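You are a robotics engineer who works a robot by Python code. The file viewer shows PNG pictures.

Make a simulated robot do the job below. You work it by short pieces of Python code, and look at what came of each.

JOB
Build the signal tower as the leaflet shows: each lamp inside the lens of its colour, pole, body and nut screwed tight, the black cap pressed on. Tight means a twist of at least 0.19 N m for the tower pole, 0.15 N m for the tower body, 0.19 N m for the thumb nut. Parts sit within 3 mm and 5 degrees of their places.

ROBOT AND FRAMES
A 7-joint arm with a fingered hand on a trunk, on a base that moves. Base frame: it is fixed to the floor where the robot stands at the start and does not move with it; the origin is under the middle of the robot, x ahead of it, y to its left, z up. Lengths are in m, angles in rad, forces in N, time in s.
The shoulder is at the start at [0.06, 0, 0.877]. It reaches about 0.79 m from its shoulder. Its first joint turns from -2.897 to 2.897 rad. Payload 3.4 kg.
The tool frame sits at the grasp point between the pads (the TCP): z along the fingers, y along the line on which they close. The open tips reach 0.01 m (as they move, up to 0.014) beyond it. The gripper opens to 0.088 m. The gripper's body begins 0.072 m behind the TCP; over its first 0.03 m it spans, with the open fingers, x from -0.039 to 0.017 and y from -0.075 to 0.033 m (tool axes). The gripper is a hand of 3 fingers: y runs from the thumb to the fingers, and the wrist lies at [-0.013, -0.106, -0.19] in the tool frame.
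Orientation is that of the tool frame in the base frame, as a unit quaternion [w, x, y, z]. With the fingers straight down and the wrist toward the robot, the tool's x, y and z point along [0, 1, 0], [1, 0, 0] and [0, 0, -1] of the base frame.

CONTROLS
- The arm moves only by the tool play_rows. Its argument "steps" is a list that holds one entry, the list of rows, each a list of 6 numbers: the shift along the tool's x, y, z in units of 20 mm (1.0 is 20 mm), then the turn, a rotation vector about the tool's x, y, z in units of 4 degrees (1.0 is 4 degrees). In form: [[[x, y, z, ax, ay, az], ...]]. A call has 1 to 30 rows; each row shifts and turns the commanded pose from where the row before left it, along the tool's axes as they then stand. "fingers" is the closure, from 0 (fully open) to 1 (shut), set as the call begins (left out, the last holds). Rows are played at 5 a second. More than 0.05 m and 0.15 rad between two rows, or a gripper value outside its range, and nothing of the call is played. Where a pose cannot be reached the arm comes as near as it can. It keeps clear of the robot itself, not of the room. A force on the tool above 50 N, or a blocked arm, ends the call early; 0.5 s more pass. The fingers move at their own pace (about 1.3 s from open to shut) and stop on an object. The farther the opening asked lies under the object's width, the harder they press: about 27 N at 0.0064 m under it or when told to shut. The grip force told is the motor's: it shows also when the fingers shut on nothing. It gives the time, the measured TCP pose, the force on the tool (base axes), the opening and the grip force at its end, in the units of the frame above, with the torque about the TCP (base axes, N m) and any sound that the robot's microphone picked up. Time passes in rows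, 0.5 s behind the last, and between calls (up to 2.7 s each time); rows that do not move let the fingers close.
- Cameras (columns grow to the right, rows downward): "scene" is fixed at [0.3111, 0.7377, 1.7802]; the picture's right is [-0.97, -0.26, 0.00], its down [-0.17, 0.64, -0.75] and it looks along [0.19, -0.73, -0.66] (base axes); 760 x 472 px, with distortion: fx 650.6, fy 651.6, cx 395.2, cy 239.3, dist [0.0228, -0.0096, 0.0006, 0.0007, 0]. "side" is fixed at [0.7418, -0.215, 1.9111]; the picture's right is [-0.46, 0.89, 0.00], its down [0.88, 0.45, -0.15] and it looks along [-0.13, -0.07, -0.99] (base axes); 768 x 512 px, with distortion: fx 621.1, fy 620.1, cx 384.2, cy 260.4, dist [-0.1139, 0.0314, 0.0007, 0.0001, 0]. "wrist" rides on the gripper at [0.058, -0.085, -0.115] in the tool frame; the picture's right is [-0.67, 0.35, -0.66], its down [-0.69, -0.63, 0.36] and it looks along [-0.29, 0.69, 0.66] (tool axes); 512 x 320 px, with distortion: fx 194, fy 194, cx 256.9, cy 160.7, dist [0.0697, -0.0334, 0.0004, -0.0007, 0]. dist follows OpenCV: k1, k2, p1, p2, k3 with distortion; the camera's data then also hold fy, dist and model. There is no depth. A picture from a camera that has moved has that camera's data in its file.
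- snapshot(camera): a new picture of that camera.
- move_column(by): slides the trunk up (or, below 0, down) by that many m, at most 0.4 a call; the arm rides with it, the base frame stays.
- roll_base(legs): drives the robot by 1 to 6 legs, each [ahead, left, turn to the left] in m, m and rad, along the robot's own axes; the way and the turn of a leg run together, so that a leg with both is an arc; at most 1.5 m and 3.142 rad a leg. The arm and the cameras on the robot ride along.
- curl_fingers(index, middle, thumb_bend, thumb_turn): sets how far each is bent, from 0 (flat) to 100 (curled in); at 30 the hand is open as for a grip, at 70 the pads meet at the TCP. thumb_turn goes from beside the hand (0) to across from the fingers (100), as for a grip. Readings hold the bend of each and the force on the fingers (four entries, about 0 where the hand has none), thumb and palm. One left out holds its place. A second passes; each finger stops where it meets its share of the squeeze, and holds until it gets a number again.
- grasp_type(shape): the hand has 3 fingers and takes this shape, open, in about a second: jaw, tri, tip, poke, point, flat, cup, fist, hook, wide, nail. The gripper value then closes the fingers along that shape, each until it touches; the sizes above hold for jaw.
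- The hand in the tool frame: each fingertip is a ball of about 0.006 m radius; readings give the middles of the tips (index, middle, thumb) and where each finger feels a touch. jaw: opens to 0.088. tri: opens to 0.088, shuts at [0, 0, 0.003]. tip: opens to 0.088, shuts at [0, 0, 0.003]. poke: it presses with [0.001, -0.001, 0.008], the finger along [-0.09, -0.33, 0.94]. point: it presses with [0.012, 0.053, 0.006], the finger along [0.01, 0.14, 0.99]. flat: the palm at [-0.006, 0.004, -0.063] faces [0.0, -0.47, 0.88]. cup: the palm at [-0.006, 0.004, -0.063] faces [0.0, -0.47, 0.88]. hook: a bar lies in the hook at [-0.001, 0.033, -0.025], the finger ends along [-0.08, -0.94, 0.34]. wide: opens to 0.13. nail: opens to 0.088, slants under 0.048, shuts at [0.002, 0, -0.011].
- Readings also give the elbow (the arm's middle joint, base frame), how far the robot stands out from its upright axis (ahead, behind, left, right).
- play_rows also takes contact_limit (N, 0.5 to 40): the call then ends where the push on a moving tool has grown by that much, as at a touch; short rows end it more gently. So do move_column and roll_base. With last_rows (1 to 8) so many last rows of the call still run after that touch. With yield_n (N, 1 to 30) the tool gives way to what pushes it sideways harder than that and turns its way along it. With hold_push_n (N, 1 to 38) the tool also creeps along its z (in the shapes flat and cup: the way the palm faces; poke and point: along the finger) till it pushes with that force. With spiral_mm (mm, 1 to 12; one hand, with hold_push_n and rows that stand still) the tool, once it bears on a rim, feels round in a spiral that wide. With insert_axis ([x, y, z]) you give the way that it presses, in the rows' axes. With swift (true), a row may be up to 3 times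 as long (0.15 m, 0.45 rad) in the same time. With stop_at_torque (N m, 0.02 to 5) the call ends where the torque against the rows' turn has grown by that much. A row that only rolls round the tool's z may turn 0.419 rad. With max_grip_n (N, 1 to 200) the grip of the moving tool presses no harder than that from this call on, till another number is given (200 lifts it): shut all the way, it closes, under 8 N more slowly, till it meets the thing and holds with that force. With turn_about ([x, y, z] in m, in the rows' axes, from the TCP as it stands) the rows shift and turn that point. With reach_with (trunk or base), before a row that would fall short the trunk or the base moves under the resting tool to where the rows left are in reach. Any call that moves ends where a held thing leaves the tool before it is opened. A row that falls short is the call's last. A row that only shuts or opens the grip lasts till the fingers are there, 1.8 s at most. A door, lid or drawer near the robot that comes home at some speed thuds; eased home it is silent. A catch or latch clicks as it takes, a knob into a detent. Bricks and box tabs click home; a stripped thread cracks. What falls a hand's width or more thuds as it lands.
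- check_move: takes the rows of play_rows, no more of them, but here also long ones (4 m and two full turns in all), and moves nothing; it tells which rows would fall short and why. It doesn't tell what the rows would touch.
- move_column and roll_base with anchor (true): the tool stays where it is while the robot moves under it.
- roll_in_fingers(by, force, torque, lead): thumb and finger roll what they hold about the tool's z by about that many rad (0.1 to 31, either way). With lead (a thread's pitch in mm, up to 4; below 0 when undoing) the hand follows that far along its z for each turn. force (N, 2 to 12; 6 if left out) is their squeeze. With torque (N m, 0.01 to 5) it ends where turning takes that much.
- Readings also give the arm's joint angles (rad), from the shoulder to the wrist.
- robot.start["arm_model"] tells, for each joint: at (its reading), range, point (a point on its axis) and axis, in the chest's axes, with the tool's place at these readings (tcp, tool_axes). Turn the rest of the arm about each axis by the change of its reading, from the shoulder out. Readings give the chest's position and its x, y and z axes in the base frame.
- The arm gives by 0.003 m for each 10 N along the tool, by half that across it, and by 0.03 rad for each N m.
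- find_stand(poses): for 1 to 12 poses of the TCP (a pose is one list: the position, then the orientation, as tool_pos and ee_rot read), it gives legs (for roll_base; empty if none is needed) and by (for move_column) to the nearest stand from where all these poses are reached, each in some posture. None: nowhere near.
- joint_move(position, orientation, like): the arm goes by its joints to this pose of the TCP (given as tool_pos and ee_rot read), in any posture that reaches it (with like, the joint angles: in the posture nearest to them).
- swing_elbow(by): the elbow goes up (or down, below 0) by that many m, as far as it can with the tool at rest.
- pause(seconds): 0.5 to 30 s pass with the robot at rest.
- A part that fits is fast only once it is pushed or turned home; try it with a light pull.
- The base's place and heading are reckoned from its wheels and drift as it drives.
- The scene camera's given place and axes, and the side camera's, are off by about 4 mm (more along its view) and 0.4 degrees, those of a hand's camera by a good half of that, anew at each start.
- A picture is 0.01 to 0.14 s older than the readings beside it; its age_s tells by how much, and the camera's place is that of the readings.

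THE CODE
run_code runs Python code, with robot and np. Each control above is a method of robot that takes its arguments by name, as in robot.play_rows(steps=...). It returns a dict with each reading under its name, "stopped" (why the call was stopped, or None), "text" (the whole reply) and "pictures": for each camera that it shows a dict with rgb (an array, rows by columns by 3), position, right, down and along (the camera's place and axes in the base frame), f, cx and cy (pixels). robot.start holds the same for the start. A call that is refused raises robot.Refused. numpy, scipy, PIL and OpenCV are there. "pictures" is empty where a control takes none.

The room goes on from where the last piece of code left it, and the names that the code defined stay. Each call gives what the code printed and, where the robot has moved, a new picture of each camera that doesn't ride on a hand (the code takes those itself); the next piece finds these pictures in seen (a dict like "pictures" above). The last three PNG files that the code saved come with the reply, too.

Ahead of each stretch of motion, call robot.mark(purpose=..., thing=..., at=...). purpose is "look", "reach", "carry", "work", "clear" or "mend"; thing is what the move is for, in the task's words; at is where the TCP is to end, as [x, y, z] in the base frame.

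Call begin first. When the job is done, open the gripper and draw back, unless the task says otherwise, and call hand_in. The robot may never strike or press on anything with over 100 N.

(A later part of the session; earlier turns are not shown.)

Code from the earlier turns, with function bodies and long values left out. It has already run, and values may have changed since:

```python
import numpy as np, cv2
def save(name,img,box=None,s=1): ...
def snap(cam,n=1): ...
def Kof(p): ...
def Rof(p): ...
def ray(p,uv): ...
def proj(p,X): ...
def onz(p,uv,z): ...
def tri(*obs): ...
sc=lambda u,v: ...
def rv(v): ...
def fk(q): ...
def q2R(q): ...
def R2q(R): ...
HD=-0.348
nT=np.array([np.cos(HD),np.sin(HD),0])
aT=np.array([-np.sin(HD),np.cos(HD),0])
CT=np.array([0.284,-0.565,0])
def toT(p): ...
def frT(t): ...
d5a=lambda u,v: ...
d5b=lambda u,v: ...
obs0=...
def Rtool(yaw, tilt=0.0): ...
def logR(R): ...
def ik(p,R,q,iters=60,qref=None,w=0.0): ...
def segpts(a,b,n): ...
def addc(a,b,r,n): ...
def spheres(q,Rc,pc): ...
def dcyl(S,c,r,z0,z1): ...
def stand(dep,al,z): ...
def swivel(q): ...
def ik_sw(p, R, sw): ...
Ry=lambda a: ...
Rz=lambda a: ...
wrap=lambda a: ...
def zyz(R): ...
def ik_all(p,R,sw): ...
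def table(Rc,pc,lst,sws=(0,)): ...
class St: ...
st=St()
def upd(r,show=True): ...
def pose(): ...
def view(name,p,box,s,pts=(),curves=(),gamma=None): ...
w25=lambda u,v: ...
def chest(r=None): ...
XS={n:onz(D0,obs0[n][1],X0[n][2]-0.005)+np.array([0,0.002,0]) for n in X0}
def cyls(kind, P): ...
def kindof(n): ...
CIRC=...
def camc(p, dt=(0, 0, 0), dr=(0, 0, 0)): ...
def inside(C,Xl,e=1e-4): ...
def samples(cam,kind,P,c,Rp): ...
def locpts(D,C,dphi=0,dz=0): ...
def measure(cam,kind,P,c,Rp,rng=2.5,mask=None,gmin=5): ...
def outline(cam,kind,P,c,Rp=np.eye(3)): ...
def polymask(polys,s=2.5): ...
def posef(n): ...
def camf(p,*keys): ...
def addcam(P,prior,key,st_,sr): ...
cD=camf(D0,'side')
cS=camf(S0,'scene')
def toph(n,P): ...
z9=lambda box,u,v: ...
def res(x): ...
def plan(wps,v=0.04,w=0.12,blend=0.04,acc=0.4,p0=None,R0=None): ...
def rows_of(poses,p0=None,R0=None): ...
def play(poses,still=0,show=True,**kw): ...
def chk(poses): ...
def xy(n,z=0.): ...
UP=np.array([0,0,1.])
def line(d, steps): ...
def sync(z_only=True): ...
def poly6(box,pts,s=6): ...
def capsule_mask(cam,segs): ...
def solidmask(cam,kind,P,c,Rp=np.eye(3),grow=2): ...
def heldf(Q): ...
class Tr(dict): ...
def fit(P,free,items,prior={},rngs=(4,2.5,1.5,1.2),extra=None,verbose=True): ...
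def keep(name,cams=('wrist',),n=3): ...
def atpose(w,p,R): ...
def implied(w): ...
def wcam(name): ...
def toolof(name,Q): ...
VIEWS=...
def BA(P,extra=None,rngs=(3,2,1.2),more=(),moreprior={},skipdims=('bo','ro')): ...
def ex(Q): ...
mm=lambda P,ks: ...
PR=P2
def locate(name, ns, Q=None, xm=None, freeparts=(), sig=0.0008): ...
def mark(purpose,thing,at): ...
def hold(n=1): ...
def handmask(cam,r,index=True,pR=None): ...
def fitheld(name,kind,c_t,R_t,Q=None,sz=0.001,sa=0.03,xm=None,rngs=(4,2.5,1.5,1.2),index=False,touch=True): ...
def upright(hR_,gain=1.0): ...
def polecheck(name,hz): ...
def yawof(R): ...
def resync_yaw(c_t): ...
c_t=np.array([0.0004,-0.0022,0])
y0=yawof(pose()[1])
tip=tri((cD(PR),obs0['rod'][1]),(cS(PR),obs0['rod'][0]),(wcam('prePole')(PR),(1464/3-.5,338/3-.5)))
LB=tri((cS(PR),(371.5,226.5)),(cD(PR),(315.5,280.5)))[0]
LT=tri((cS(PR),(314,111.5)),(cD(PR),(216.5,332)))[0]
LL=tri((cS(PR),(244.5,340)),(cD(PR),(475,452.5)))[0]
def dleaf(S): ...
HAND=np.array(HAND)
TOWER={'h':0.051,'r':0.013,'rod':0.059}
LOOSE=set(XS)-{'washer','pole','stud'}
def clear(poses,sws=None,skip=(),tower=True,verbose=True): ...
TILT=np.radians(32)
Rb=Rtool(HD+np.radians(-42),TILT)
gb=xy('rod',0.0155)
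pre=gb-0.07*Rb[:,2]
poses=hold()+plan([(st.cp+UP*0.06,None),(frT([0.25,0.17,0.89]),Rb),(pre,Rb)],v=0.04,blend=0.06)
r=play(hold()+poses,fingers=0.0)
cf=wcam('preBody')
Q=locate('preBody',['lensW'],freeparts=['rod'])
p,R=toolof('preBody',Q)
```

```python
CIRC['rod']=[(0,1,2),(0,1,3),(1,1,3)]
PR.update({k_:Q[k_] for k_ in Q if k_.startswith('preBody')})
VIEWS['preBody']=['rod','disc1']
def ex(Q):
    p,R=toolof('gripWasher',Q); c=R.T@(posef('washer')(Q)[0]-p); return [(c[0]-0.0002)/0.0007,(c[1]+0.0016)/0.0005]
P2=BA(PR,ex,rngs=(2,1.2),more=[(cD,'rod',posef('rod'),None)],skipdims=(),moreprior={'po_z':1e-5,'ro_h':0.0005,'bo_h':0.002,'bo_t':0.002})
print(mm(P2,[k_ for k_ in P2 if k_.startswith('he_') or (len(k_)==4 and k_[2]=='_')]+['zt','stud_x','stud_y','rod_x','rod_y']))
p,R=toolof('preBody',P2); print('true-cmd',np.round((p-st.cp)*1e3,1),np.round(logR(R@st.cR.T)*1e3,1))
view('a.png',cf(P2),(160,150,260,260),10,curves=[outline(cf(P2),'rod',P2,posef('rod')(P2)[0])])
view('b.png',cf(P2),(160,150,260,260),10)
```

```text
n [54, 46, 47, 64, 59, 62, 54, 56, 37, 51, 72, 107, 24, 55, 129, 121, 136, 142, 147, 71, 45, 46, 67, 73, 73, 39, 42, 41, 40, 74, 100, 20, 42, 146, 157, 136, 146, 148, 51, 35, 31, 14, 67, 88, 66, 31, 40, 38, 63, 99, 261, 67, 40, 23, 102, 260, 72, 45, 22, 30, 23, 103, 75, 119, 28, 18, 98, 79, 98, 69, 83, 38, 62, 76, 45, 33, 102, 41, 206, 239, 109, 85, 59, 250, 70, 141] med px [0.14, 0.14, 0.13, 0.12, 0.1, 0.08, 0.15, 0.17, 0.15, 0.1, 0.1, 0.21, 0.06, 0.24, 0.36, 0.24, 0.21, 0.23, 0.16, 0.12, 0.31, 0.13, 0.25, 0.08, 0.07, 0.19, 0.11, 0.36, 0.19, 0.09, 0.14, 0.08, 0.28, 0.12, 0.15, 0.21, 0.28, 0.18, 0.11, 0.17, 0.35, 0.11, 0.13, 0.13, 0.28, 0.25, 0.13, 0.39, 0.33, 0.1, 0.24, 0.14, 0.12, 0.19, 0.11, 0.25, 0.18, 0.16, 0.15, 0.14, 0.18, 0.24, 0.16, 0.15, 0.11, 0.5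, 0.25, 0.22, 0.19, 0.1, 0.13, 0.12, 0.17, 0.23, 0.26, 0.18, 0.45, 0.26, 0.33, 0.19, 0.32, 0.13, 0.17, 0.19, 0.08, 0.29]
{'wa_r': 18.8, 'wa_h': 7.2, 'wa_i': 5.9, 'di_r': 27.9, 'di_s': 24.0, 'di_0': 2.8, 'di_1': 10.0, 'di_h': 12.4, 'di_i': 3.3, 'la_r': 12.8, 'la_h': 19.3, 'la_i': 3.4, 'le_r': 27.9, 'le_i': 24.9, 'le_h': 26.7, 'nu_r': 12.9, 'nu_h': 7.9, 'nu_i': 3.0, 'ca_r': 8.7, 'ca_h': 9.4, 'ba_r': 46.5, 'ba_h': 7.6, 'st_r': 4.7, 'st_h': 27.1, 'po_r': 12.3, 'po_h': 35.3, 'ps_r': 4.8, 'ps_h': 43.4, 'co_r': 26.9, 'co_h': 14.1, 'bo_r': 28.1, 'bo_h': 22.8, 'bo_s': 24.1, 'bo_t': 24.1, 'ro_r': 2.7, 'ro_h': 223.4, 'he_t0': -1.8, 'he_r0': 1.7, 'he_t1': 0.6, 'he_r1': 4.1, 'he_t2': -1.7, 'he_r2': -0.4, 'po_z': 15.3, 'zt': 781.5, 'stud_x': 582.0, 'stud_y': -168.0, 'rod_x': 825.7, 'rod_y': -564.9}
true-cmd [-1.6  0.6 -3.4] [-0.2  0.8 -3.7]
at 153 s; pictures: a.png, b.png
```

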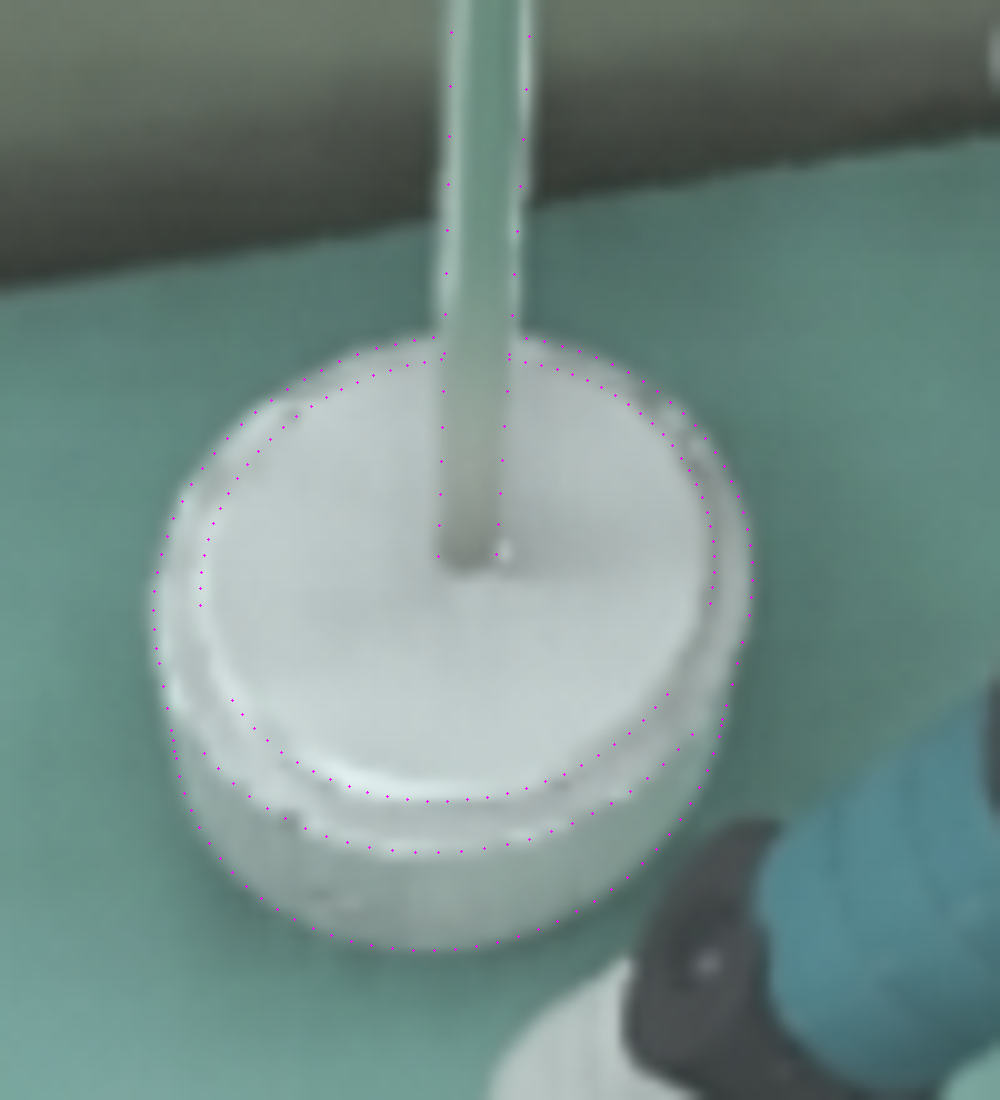

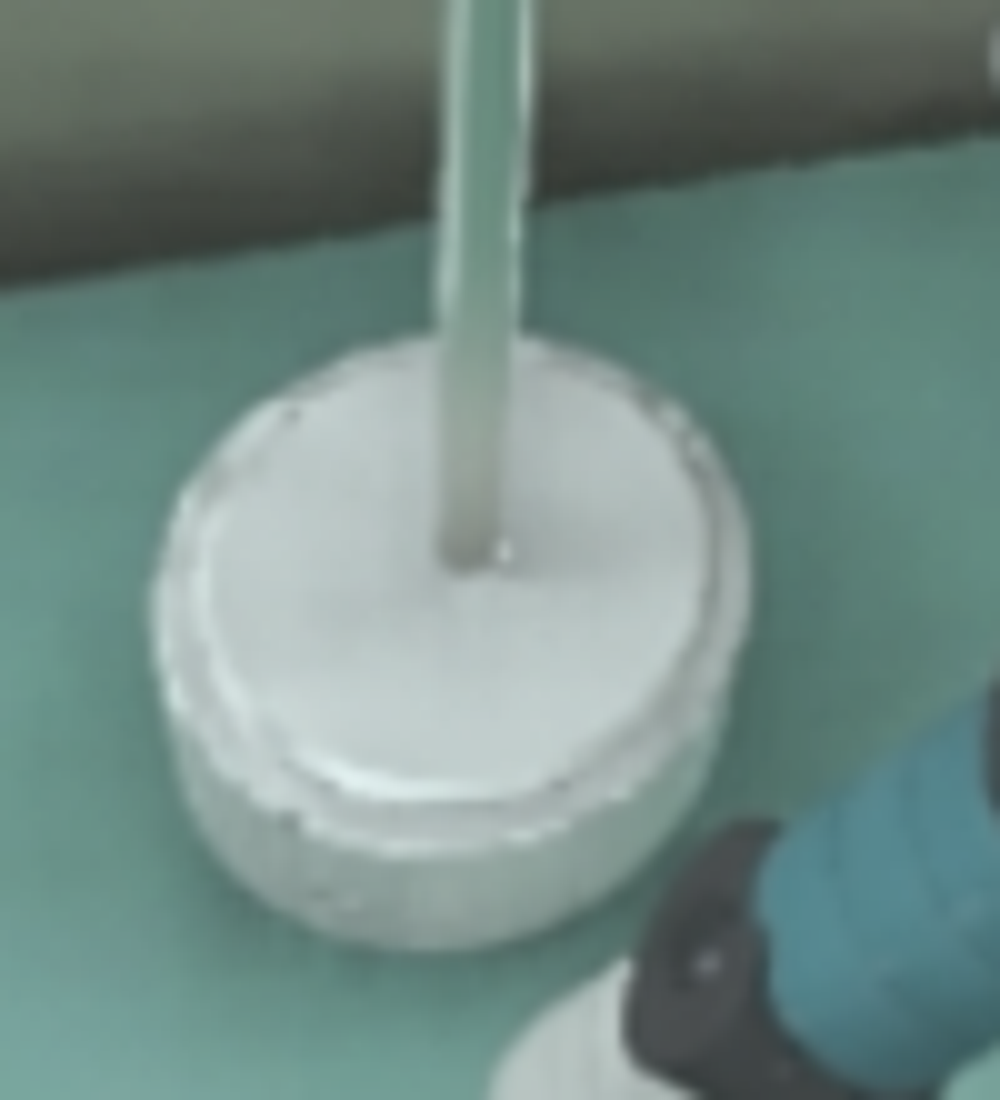

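```python
PR=P2; PR.update(bo_t=0.0254,ro_r=0.0029)
def settrue(name,Q):
    p,R=toolof(name,Q); print('true-cmd',np.round((p-st.cp)*1e3,1),np.round(logR(R@st.cR.T)*1e3,1)); st.cp,st.cR=p.copy(),R.copy()
def xp(R): v=np.cross(UP,R[:,1]); return v/np.linalg.norm(v)   # horizontal direction of tool +x
settrue('preBody',PR)
gb=xy('rod',0.017)-xp(Rb)*0.0008+Rb[:,1]*0.001
mark('reach','tower body',gb)
r=play(plan([(gb,Rb)],v=0.016))
k=keep('lowBody'); cf=wcam('lowBody'); Q=locate('lowBody',['disc1'],freeparts=['rod']); p,R=toolof('lowBody',Q)
d=posef('rod')(Q)[0]-p; print('body rel TCP: x\'',d@xp(R),'y',d@R[:,1],'z',d[2])
view('a.png',cf(Q),(150,60,370,300),5,curves=[outline(cf(Q),'rod',Q,posef('rod')(Q)[0])])
```

```text
true-cmd [-1.6  0.6 -3.4] [-0.2  0.8 -3.7]
stopped: None
time_s 155.1; tool_pos [0.8271, -0.567, 0.8008]; ee_rot [-0.067, 0.933, 0.231, 0.268]; contact_force [-0.4, -0.3, 0.3]; moment [0.0, 0.01, -0.01]; grip_width 0.0848; grip_force 0.0; finger forces [0.0, 0.0, 0.0, 0.0, 0.0, 0.1]; fingertips [[0.0047, 0.0489, 0.0016], [-0.0081, 0.0508, 0.0028], [0.0003, -0.0509, 0.0016]]; joint angles [0.23, 1.299, 0.379, 0.826, -0.932, 0.297, 1.438]; elbow [0.4011, -0.4336, 1.0774]
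  * joints allow a turn about the tool's z of : [0.349, -0.349]
rows 6 meas-cmd mm [ 1.7 -0.8  2.3] mrad [ 1.6 -0.5 -4. ]
n [26, 0] med px [0.12, None]
body rel TCP: x' 0.0006007721978923638 y -0.00280483162271339 z -0.019804328106397873
at 155 s; pictures: scene, side, a.png
```

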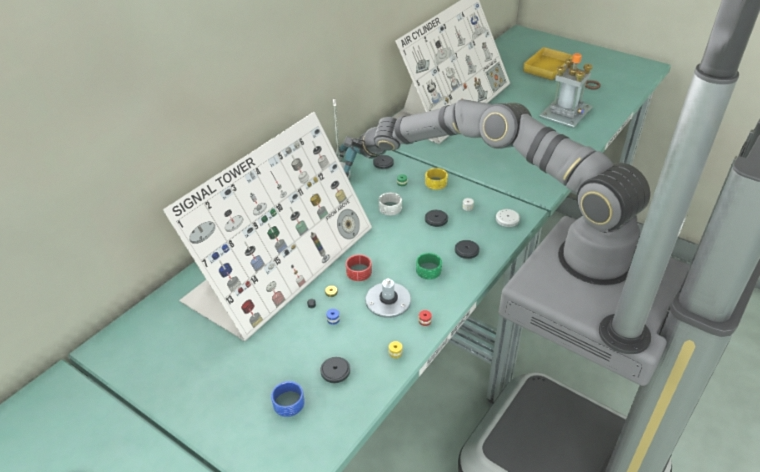

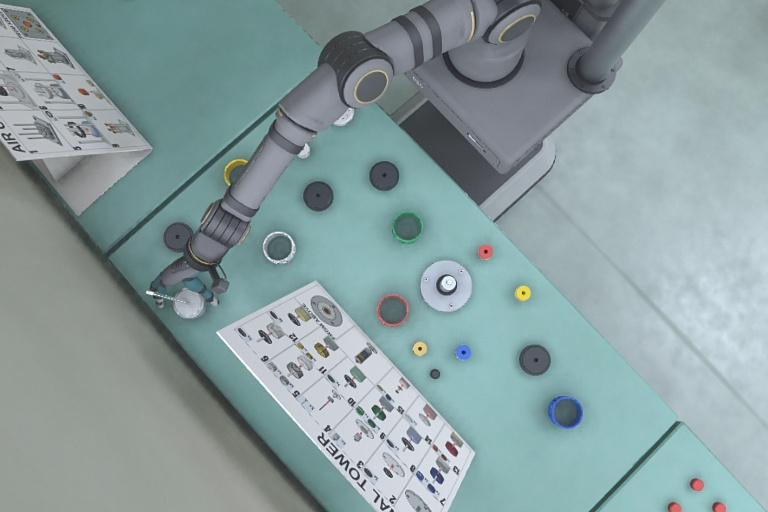

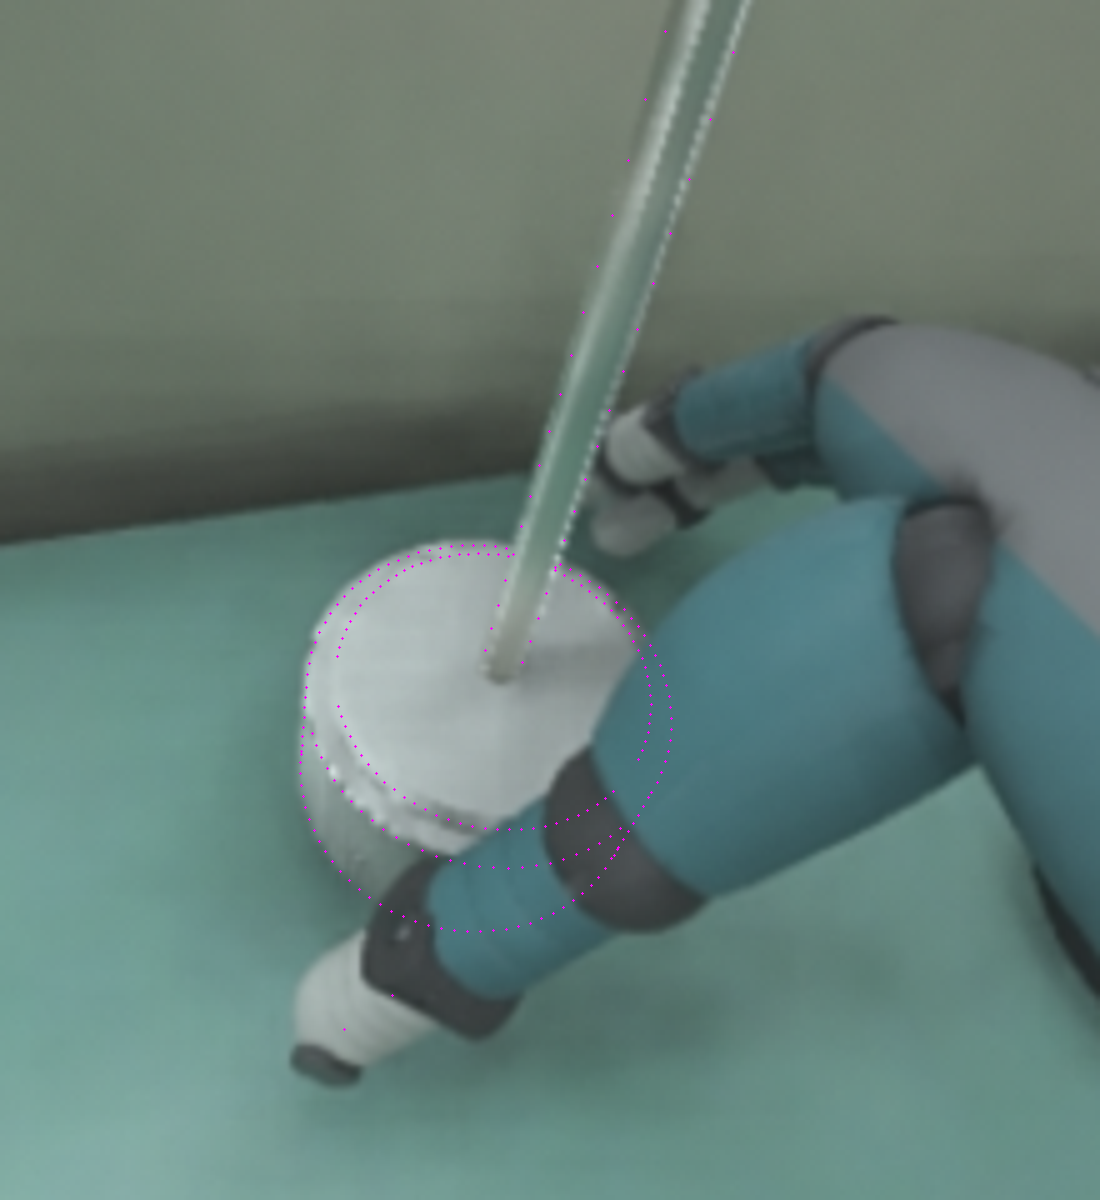

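```python
import inspect
_old_samples=samples
def samples(cam,kind,P,c,Rp):
    D=_old_samples(cam,kind,P,c,Rp)
    if len(D)==0: return D
    X=locpts(D,np.array(cyls(kind,P)))@Rp.T+c-cam['position']; d=X@cam['along']
    return D[(d>0.025)&(d/np.linalg.norm(X,axis=1)>0.52)]
Q=locate('lowBody',['disc1'],freeparts=['rod']); p,R=toolof('lowBody',Q)
d=posef('rod')(Q)[0]-p; print('body rel TCP: x\'',d@xp(R),'y',d@R[:,1],'z',d[2])
dd=xp(R)*(d@xp(R)-0.0008)+R[:,1]*(d@R[:,1]+0.001)+UP*(d[2]+0.0167); print(dd)
r=play([(st.cp+dd,st.cR)])
r=play([],still=1,fingers=1.0,max_grip_n=20)
k=keep('gripBody'); cf=wcam('gripBody'); p,R=toolof('gripBody',PR)
ht,hR=fitheld('gripBody','rod',R.T@(d-dd),R.T,touch=False,sa=0.02)
view('a.png',cf(PR),(150,60,370,300),5,curves=[outline(cf(PR),'rod',PR,p+R@ht,R@hR)])
```

```text
n [25, 140] med px [0.1, 0.24]
body rel TCP: x' 0.0010395977065516756 y -0.0025426887015036325 z -0.01912904487910383
[-0.0005  0.0015 -0.0024]
stopped: None
time_s 155.6; tool_pos [0.8248, -0.5668, 0.7971]; ee_rot [-0.067, 0.933, 0.231, 0.268]; contact_force [0.6, -0.5, -0.5]; moment [-0.01, -0.03, 0.0]; grip_width 0.0848; grip_force 0.1; finger forces [0.1, 0.1, 0.0, 0.0, 0.1, 0.0]; fingertips [[0.0047, 0.0489, 0.0016], [-0.0081, 0.0508, 0.0028], [0.0003, -0.0509, 0.0016]]; joint angles [0.225, 1.295, 0.363, 0.838, -0.935, 0.284, 1.456]; elbow [0.4051, -0.4326, 1.0759]
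  * joints allow a turn about the tool's z of : [0.349, -0.349]
rows 1 meas-cmd mm [-0.1 -2.1  1. ] mrad [ 1.6 -0.5 -4. ]
stopped: None
time_s 157.4; tool_pos [0.825, -0.5666, 0.7975]; ee_rot [-0.067, 0.933, 0.231, 0.268]; contact_force [-0.6, 1.0, -0.5]; moment [-0.01, -0.03, -0.03]; grip_width 0.0513; grip_force 20.1; finger forces [1.3, 1.0, 0.0, 0.1, 2.8, 0.0]; fingertips [[0.0049, 0.0293, 0.0029], [-0.0088, 0.028, 0.0033], [-0.0004, -0.0362, 0.0029]]; joint angles [0.225, 1.295, 0.365, 0.836, -0.934, 0.286, 1.454]; elbow [0.4051, -0.4326, 1.0759]
  * mean force : [0.11, -0.1, 0.13]
  * touch : [[0.0054, 0.0238, 0.0031], [-0.008, 0.0241, 0.0039], [-0.0002, -0.0311, 0.0027]]
  * joints allow a turn about the tool's z of : [0.349, -0.349]
rows 1 meas-cmd mm [ 0.1 -1.9  1.4] mrad [ 1.6 -0.5 -4. ]
n [134] med px [0.24]
held in tool mm [-8.  -3.  14.4] tilt mrad 1 -1 {'h_x': 0.37, 'h_y': 0.3, 'h_z': 0.51, 'h_a': 6.76, 'h_b': 5.39}
at 157 s; pictures: scene, side, a.png
```

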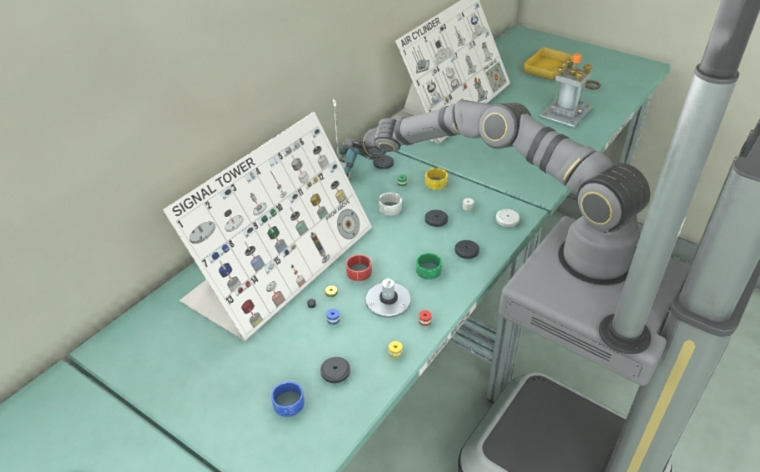

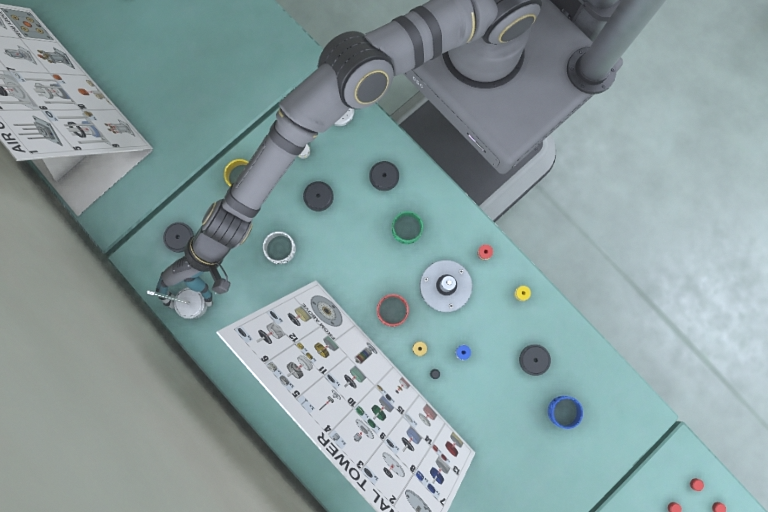

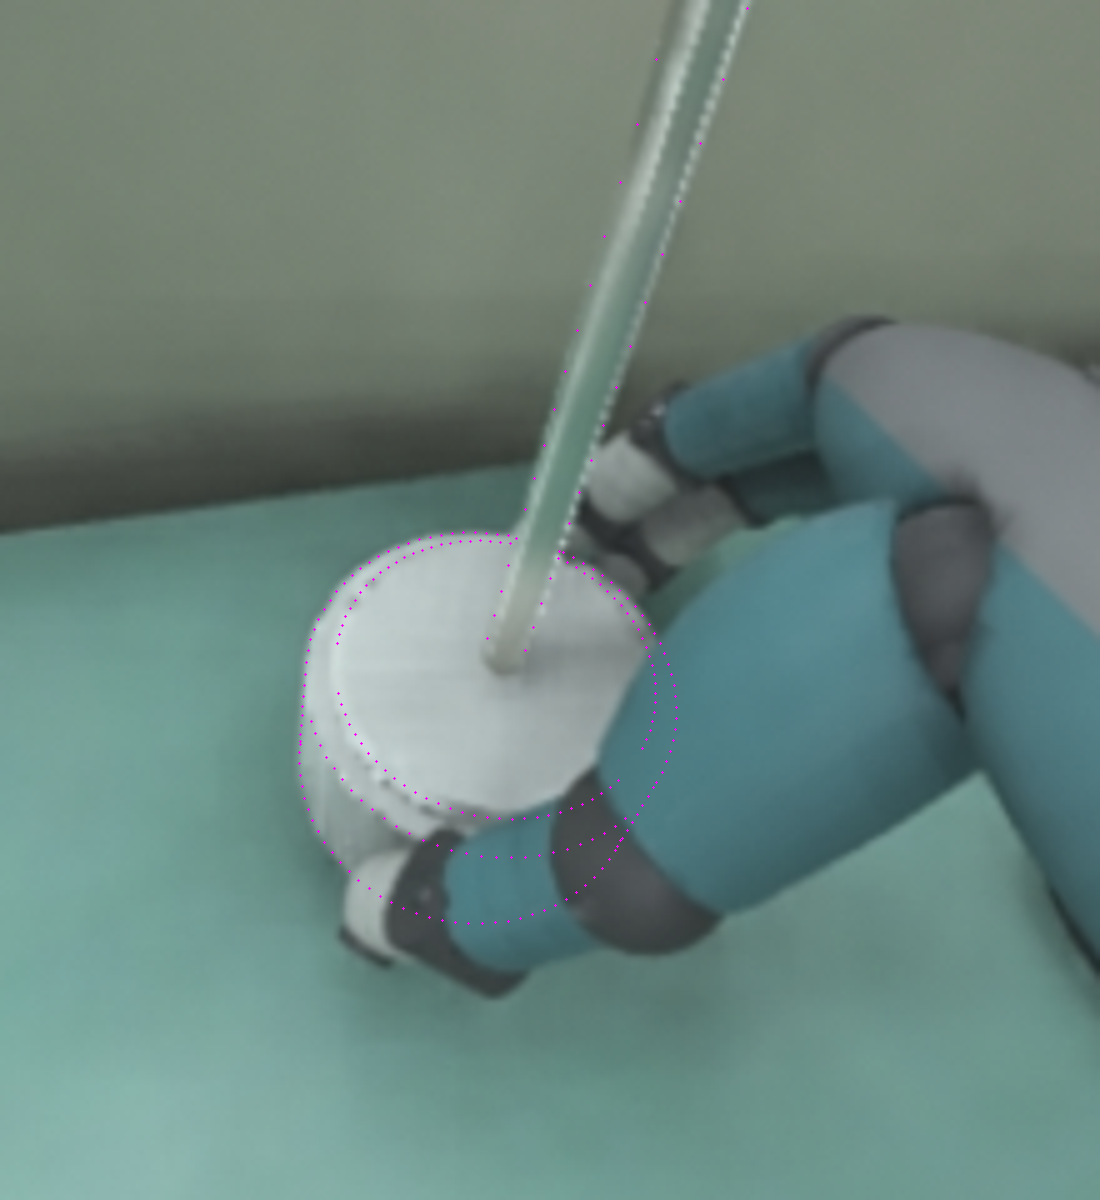

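```python
r=upd(robot.pause(seconds=0.5))
k=keep('gripBody2'); cf=wcam('gripBody2'); p,R=toolof('gripBody2',PR)
ht,hR=fitheld('gripBody2','rod',ht,hR,touch=False,sa=0.02)
```

```text
stopped: None
time_s 157.9; tool_pos [0.8252, -0.5665, 0.7975]; ee_rot [-0.067, 0.933, 0.231, 0.268]; contact_force [-0.1, 0.4, 0.1]; moment [0.0, 0.02, -0.01]; grip_width 0.0475; grip_force 20.0; finger forces [12.5, 6.9, 0.0, 0.0, 19.4, 0.0]; fingertips [[0.0047, 0.0281, 0.003], [-0.0088, 0.028, 0.0033], [0.0001, -0.033, 0.0029]]; joint angles [0.223, 1.295, 0.365, 0.836, -0.935, 0.286, 1.454]; elbow [0.4051, -0.4326, 1.0759]
  * mean force : [-0.33, -0.05, -0.1]
  * touch : [[0.0054, 0.0254, 0.0033], [-0.0095, 0.025, 0.0041], [0.0, -0.0296, 0.0034]]
n [152] med px [0.21]
held in tool mm [-7.8 -1.7 14.2] tilt mrad -16 -12 {'h_x': 0.36, 'h_y': 0.3, 'h_z': 0.48, 'h_a': 5.69, 'h_b': 4.72}
at 158 s; pictures: scene, side
```

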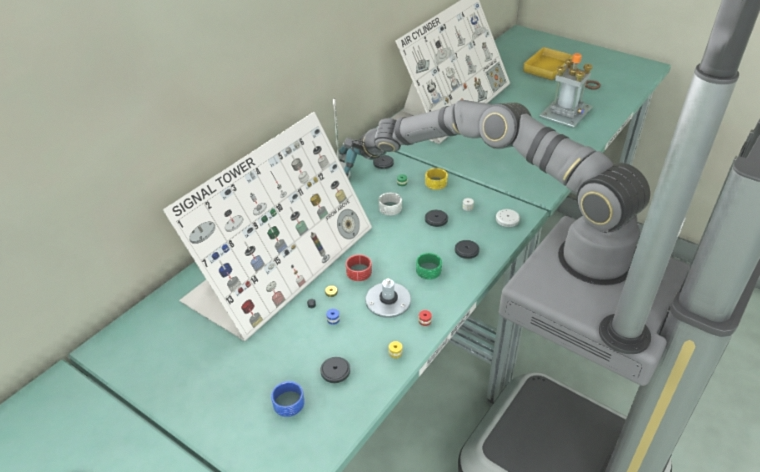

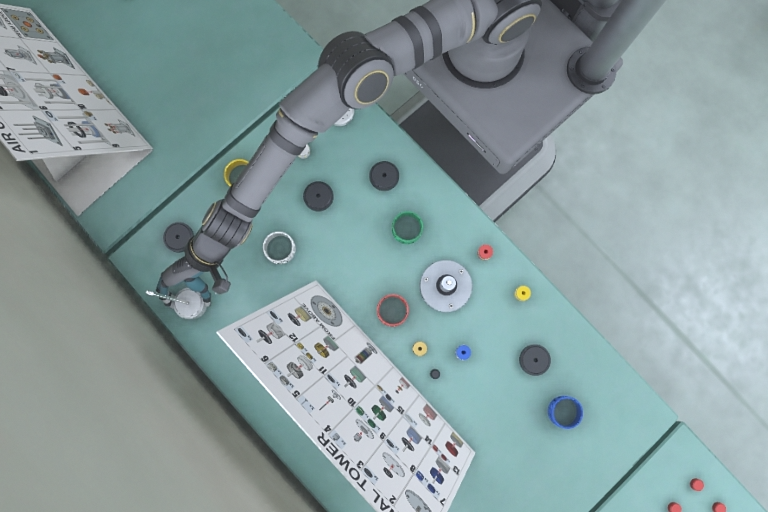

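```python
LOOSE.discard('rod')
p,R=pose(); st.cp=p.copy()
Rc,pc=chest()
for yaw in range(100,-111,-15):
    R_=Rtool(HD+np.radians(yaw),TILT); P_=xy('stud',0.07); out=[]
    for sw in (-40,0,40):
        qs=[q for q in ik_all(Rc.T@(P_-pc),Rc.T@R_,np.radians(sw)) if q[1]>0]
        if not qs: out.append('--'); continue
        S=spheres(qs[0],Rc,pc); S2=S[len(HAND):]
        out.append('rod %3d leaf %3d q %s'%(dcyl(S2,xy('stud'),0.003,0,1.06).min()*1e3,dleaf(S).min()*1e3,np.round(qs[0][[1,3,4,5,6]],1)))
    print(yaw,' | '.join(out))
Rn=Rtool(HD+np.radians(70),TILT); tg=xy('stud',0.074)-Rn@ht
poses=plan([(st.cp+UP*0.075,None),(frT([0.25,0.2,0.885]),Rtool(HD+np.radians(10),TILT)),(tg+UP*0.012,Rn),(tg,Rn)],v=0.03,w=0.11,blend=0.06,acc=0.25)
print(len(poses)); clear(poses,sws=[-40,0,30]); chk(poses)
Srod=np.array([np.r_[p_+UP*h,0.003 if h>0.02 else 0.03] for p_,_ in poses for h in np.linspace(0,0.21,8)]); print('rod-leaf',dleaf(Srod).min())
```

```text
100 rod  97 leaf  88 q [ 1.1  1.3  0.1  1.2 -1.1] | rod  73 leaf  88 q [ 0.9  1.3  0.8  1.4 -1.5] | rod  26 leaf  88 q [ 1.1  1.3  1.3  1.7 -1.7]
85 rod 100 leaf 111 q [ 1.   1.5  0.1  1.  -1. ] | rod  89 leaf 111 q [ 0.8  1.5  0.9  1.2 -1.5] | rod  44 leaf 110 q [ 1.   1.5  1.5  1.6 -1.6]
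70 rod 100 leaf 137 q [ 0.9  1.8  0.2  0.7 -0.9] | rod  98 leaf 137 q [ 0.7  1.8  1.1  1.  -1.5] | rod  60 leaf 137 q [ 0.9  1.8  1.6  1.5 -1.6]
55 rod 100 leaf 139 q [ 0.9  2.   0.3  0.4 -0.8] | rod 100 leaf 139 q [ 0.6  2.   1.3  0.8 -1.5] | rod  76 leaf 139 q [ 0.9  2.   1.8  1.4 -1.5]
40 rod 100 leaf 135 q [ 0.8  2.1  0.4  0.2 -0.8] | rod 100 leaf 135 q [ 0.5  2.1  1.6  0.7 -1.6] | rod  90 leaf 135 q [ 0.8  2.1  1.9  1.2 -1.4]
25 rod 100 leaf 135 q [ 0.8  2.3 -2.8  0.1  2.6] | rod 100 leaf 135 q [ 0.4  2.3  2.   0.5 -1.7] | rod  99 leaf 135 q [ 0.8  2.3  2.1  1.  -1.3]
10 rod 100 leaf 133 q [ 0.8  2.4 -2.6  0.4  2.7] | rod 100 leaf 132 q [ 0.3  2.4  2.6  0.4 -2. ] | rod 100 leaf 132 q [ 0.8  2.4  2.3  0.8 -1.2]
-5 rod 101 leaf 133 q [ 0.8  2.4 -2.4  0.7  2.8] | rod 100 leaf 133 q [ 0.3  2.4  0.2 -0.4  0.7] | rod 100 leaf 132 q [ 0.8  2.4  2.5  0.6 -1.1]
-20 rod 101 leaf 135 q [ 0.8  2.4 -2.2  1.   3. ] | rod 100 leaf 135 q [ 0.3  2.4 -2.2  0.5 -2.8] | rod 100 leaf 135 q [ 0.8  2.4  2.7  0.3 -1.1]
-35 rod 101 leaf 140 q [ 0.8  2.3  1.1 -1.2 -0.1] | rod 100 leaf 140 q [ 0.4  2.3 -1.7  0.6 -3. ] | rod 100 leaf 140 q [ 0.8  2.3  2.  -0.  -0.1]
-50 rod  95 leaf 147 q [ 0.8  2.2  1.4 -1.4  0.1] | rod 100 leaf 147 q [ 0.4  2.2  1.8 -0.8  0.1] | rod 100 leaf 147 q [ 0.8  2.2 -0.4  0.3  2.5]
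-65 rod  82 leaf 156 q [ 0.9  2.  -1.6  1.5 -3. ] | rod 100 leaf 156 q [ 0.5  2.   2.  -1.   0.1] | rod 100 leaf 156 q [ 0.9  2.  -0.2  0.6  2.6]
-80 rod  66 leaf 166 q [ 0.9  1.8 -1.4  1.6 -2.9] | rod 100 leaf 166 q [ 0.6  1.8  2.2 -1.1  0.1] | rod 100 leaf 166 q [ 0.9  1.8 -0.1  0.9  2.7]
-95 rod  51 leaf 168 q [ 1.   1.6 -1.3  1.7 -2.8] | rod  93 leaf 168 q [ 0.7  1.6  2.4 -1.3  0.1] | rod 100 leaf 168 q [ 1.   1.6 -0.   1.1  2.8]
-110 rod  33 leaf 157 q [ 1.1  1.4 -1.1  1.8 -2.7] | rod  80 leaf 157 q [ 0.9  1.4 -0.6  1.5 -2.9] | rod 100 leaf 157 q [1.1 1.4 0.  1.4 2.9]
24
sw -40 miss 0: tower 42(row 23,s0), trod 43(row 23,s0), leaf 49(row 2,s22), lensW 62(row 6,s6), disc1 63(row 0,s14)
sw 0 miss 0: tower 42(row 23,s0), trod 43(row 23,s0), leaf 49(row 2,s22), lensW 62(row 6,s6), disc1 63(row 0,s14)
sw 30 miss 0: tower 42(row 23,s0), trod 43(row 23,s0), leaf 49(row 2,s22), lensW 62(row 6,s6), disc1 63(row 0,s14)
every row is in reach
rod-leaf 0.08566399913174207
at 158 s; pictures: scene, side
```

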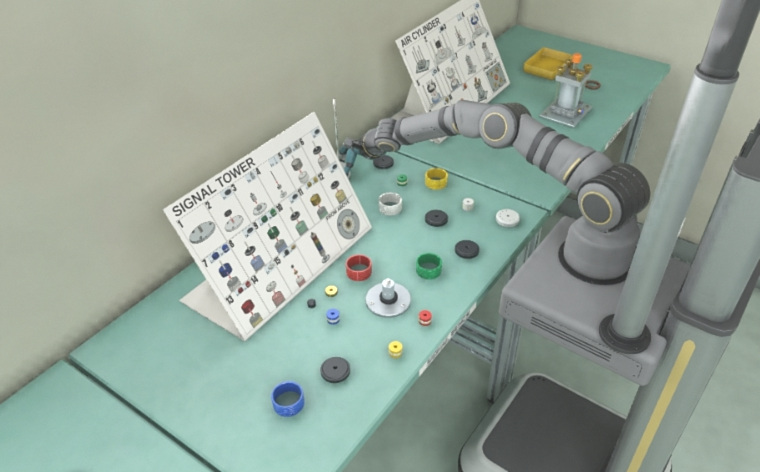

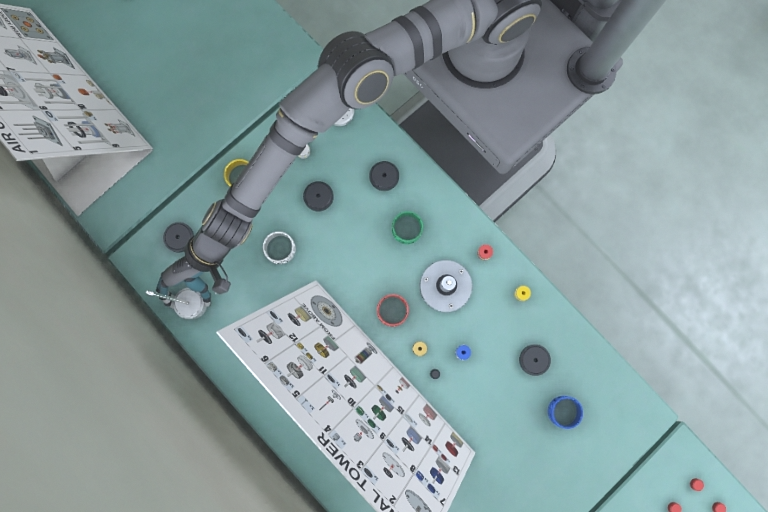

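```python
Rn=Rtool(HD+np.radians(85),TILT); tg=xy('stud',0.074)-Rn@ht
poses=plan([(st.cp+UP*0.075,None),(frT([0.25,0.2,0.885]),Rtool(HD+np.radians(15),TILT)),(tg+UP*0.012,Rn),(tg,Rn)],v=0.03,w=0.11,blend=0.06,acc=0.25)
print(len(poses)); clear(poses,sws=[-30])
mark('carry','tower body',tg-UP*0.02)
if chk(poses): r=play(poses,still=2)
k=keep('bodyOver',('wrist','scene','side')); cf=wcam('bodyOver'); p,R=toolof('bodyOver',PR)
ht,hR=fitheld('bodyOver','rod',ht,hR,touch=False,sa=0.04); wm2=solidmask(cf(PR),'rod',PR,p+R@ht,R@hR)
Q=locate('bodyOver',['stud','lampR','lampY','disc4','lensB'],xm=wm2|solidmask(cf(PR),'washer',PR,xy('stud',0.008))|solidmask(cf(PR),'pole',PR,xy('stud',0.015))); p,R=toolof('bodyOver',Q)
print('true-cmd',np.round((p-st.cp)*1e3,1),'need',np.round((xy('stud')-(p+R@ht))*1e3,1))
view('a.png',cf(Q),(0,0,512,320),3,curves=[outline(cf(Q),'rod',Q,p+R@ht,R@hR),outline(cf(Q),'pole',Q,xy('stud',0.0153))]+[outline(cf(Q),kindof(n),Q,xy(n)) for n in ['stud','lampR','lampY','disc4','lensB']])
```

```text
26
sw -30 miss 0: trod 41(row 22,s0), tower 42(row 25,s0), leaf 49(row 2,s22), lensW 62(row 7,s6), disc1 62(row 0,s14)
every row is in reach
stopped: None
time_s 163.5; tool_pos [0.5834, -0.1657, 0.8712]; ee_rot [-0.266, 0.21, 0.939, 0.062]; contact_force [0.4, -0.6, -1.0]; moment [-0.02, -0.01, -0.02]; grip_width 0.0467; grip_force 19.6; finger forces [13.2, 6.6, 0.0, 0.0, 19.8, 0.0]; fingertips [[0.0066, 0.0286, 0.0033], [-0.0088, 0.028, 0.0033], [0.0001, -0.033, 0.0029]]; joint angles [0.51, 1.525, 1.508, 1.553, -0.747, 1.154, -0.456]; elbow [0.3771, -0.4732, 1.045]
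  * mean force : [0.27, 0.0, -1.63]
  * touch : [[0.0052, 0.0251, 0.003], [-0.0089, 0.0243, 0.0037], [-0.0002, -0.0295, 0.0034]]
  * joints allow a turn about the tool's z of : [2.967, -1.047]
rows 28 meas-cmd mm [-0.2  1.1 -0.5] mrad [ 2.  -6.8 -6.1]
n [130] med px [0.32]
held in tool mm [-7.8 -2.4 14.2] tilt mrad 1 2 {'h_x': 0.13, 'h_y': 0.49, 'h_z': 0.54, 'h_a': 8.56, 'h_b': 3.03}
n [49, 74, 65, 51, 84] med px [0.51, 0.22, 0.11, 0.11, 0.25]
true-cmd [-1.2  1.9 -0. ] need [  1.5  -1.3 -74. ]
at 164 s; pictures: scene, side, a.png
```

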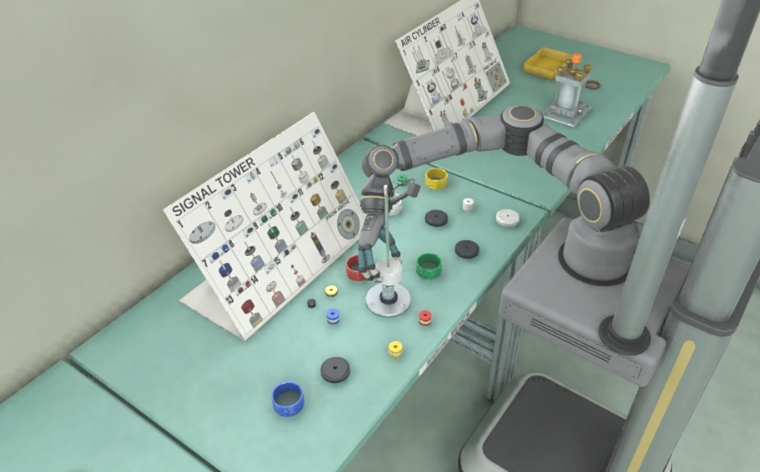

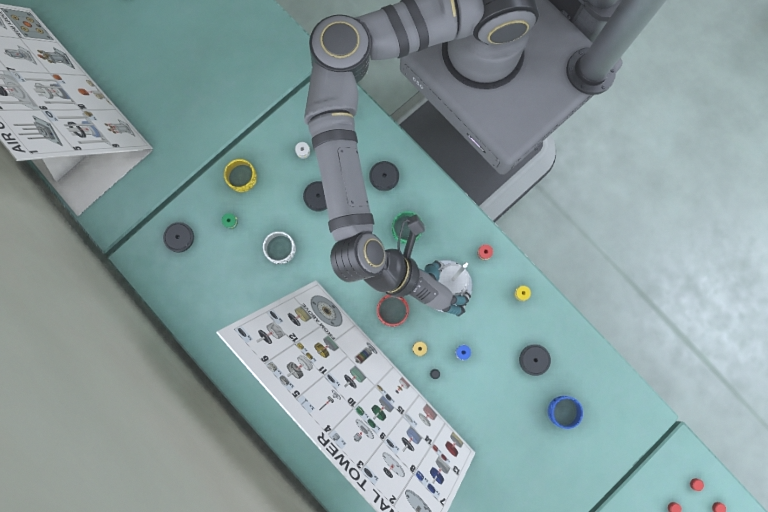

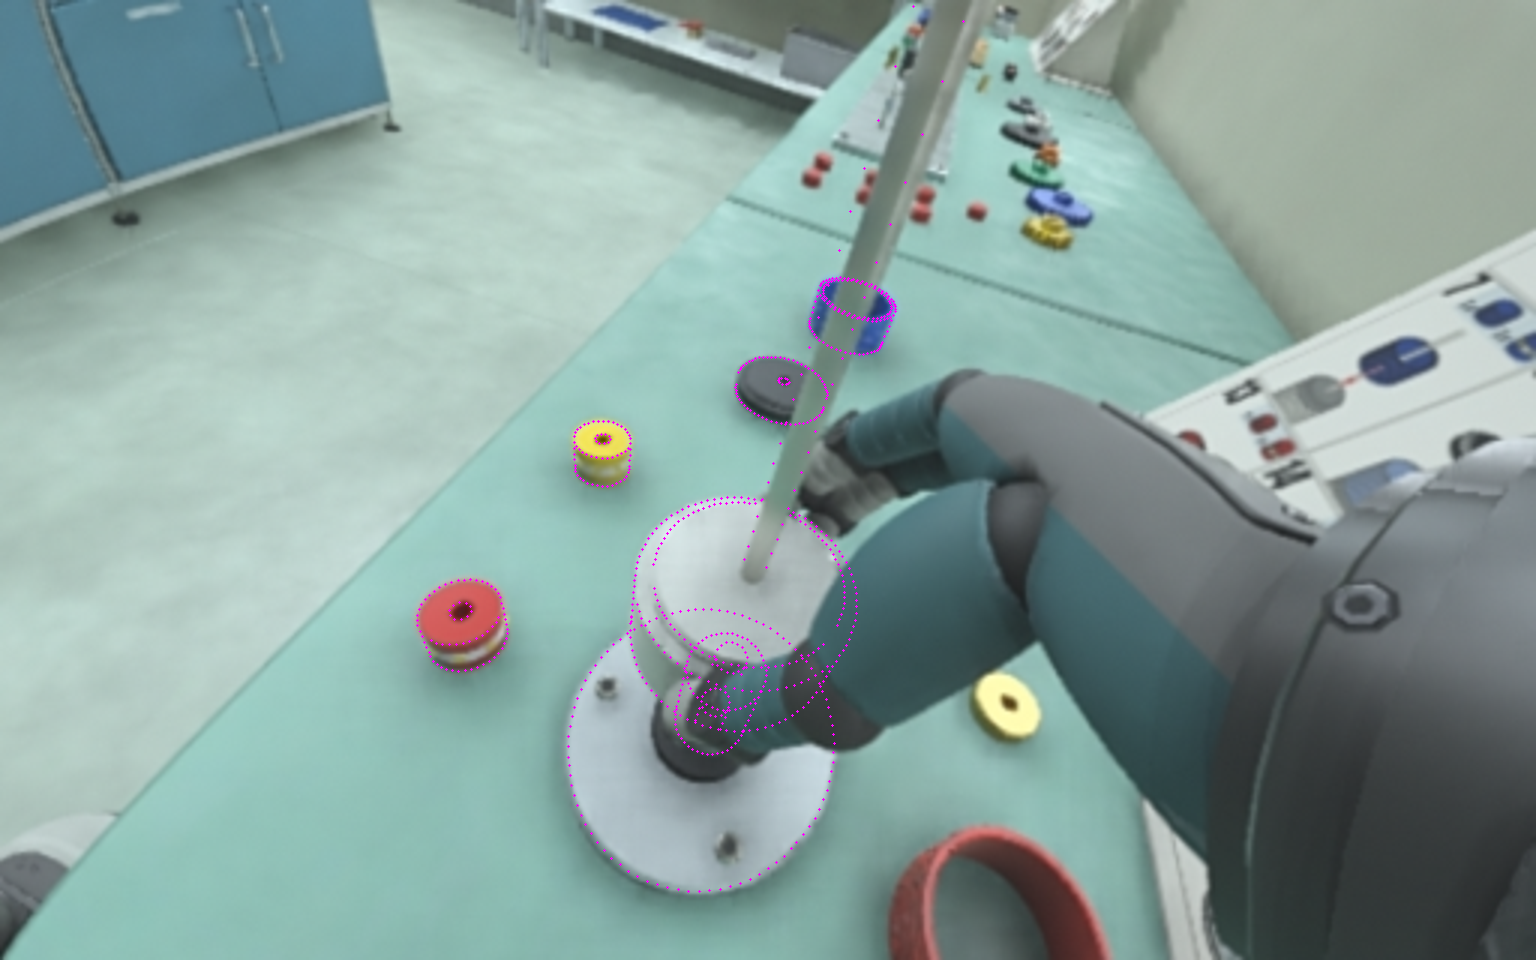

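```python
cD1=camf(k['side'],'side'); cS1=camf(k['scene'],'scene')
c,Rp=p+R@ht,R@hR
view('a.png',cD1(PR),(425,250,485,310),16,pts=[c+Rp[:,2]*PR['ro_h']])
view('b.png',cS1(PR),(355,175,425,320),9,pts=[c+Rp[:,2]*PR['ro_h'],c+Rp[:,2]*PR['bo_t']])
view('c.png',cf(Q),(200,0,350,240),5)
```

```text
at 164 s; pictures: a.png, b.png, c.png
```

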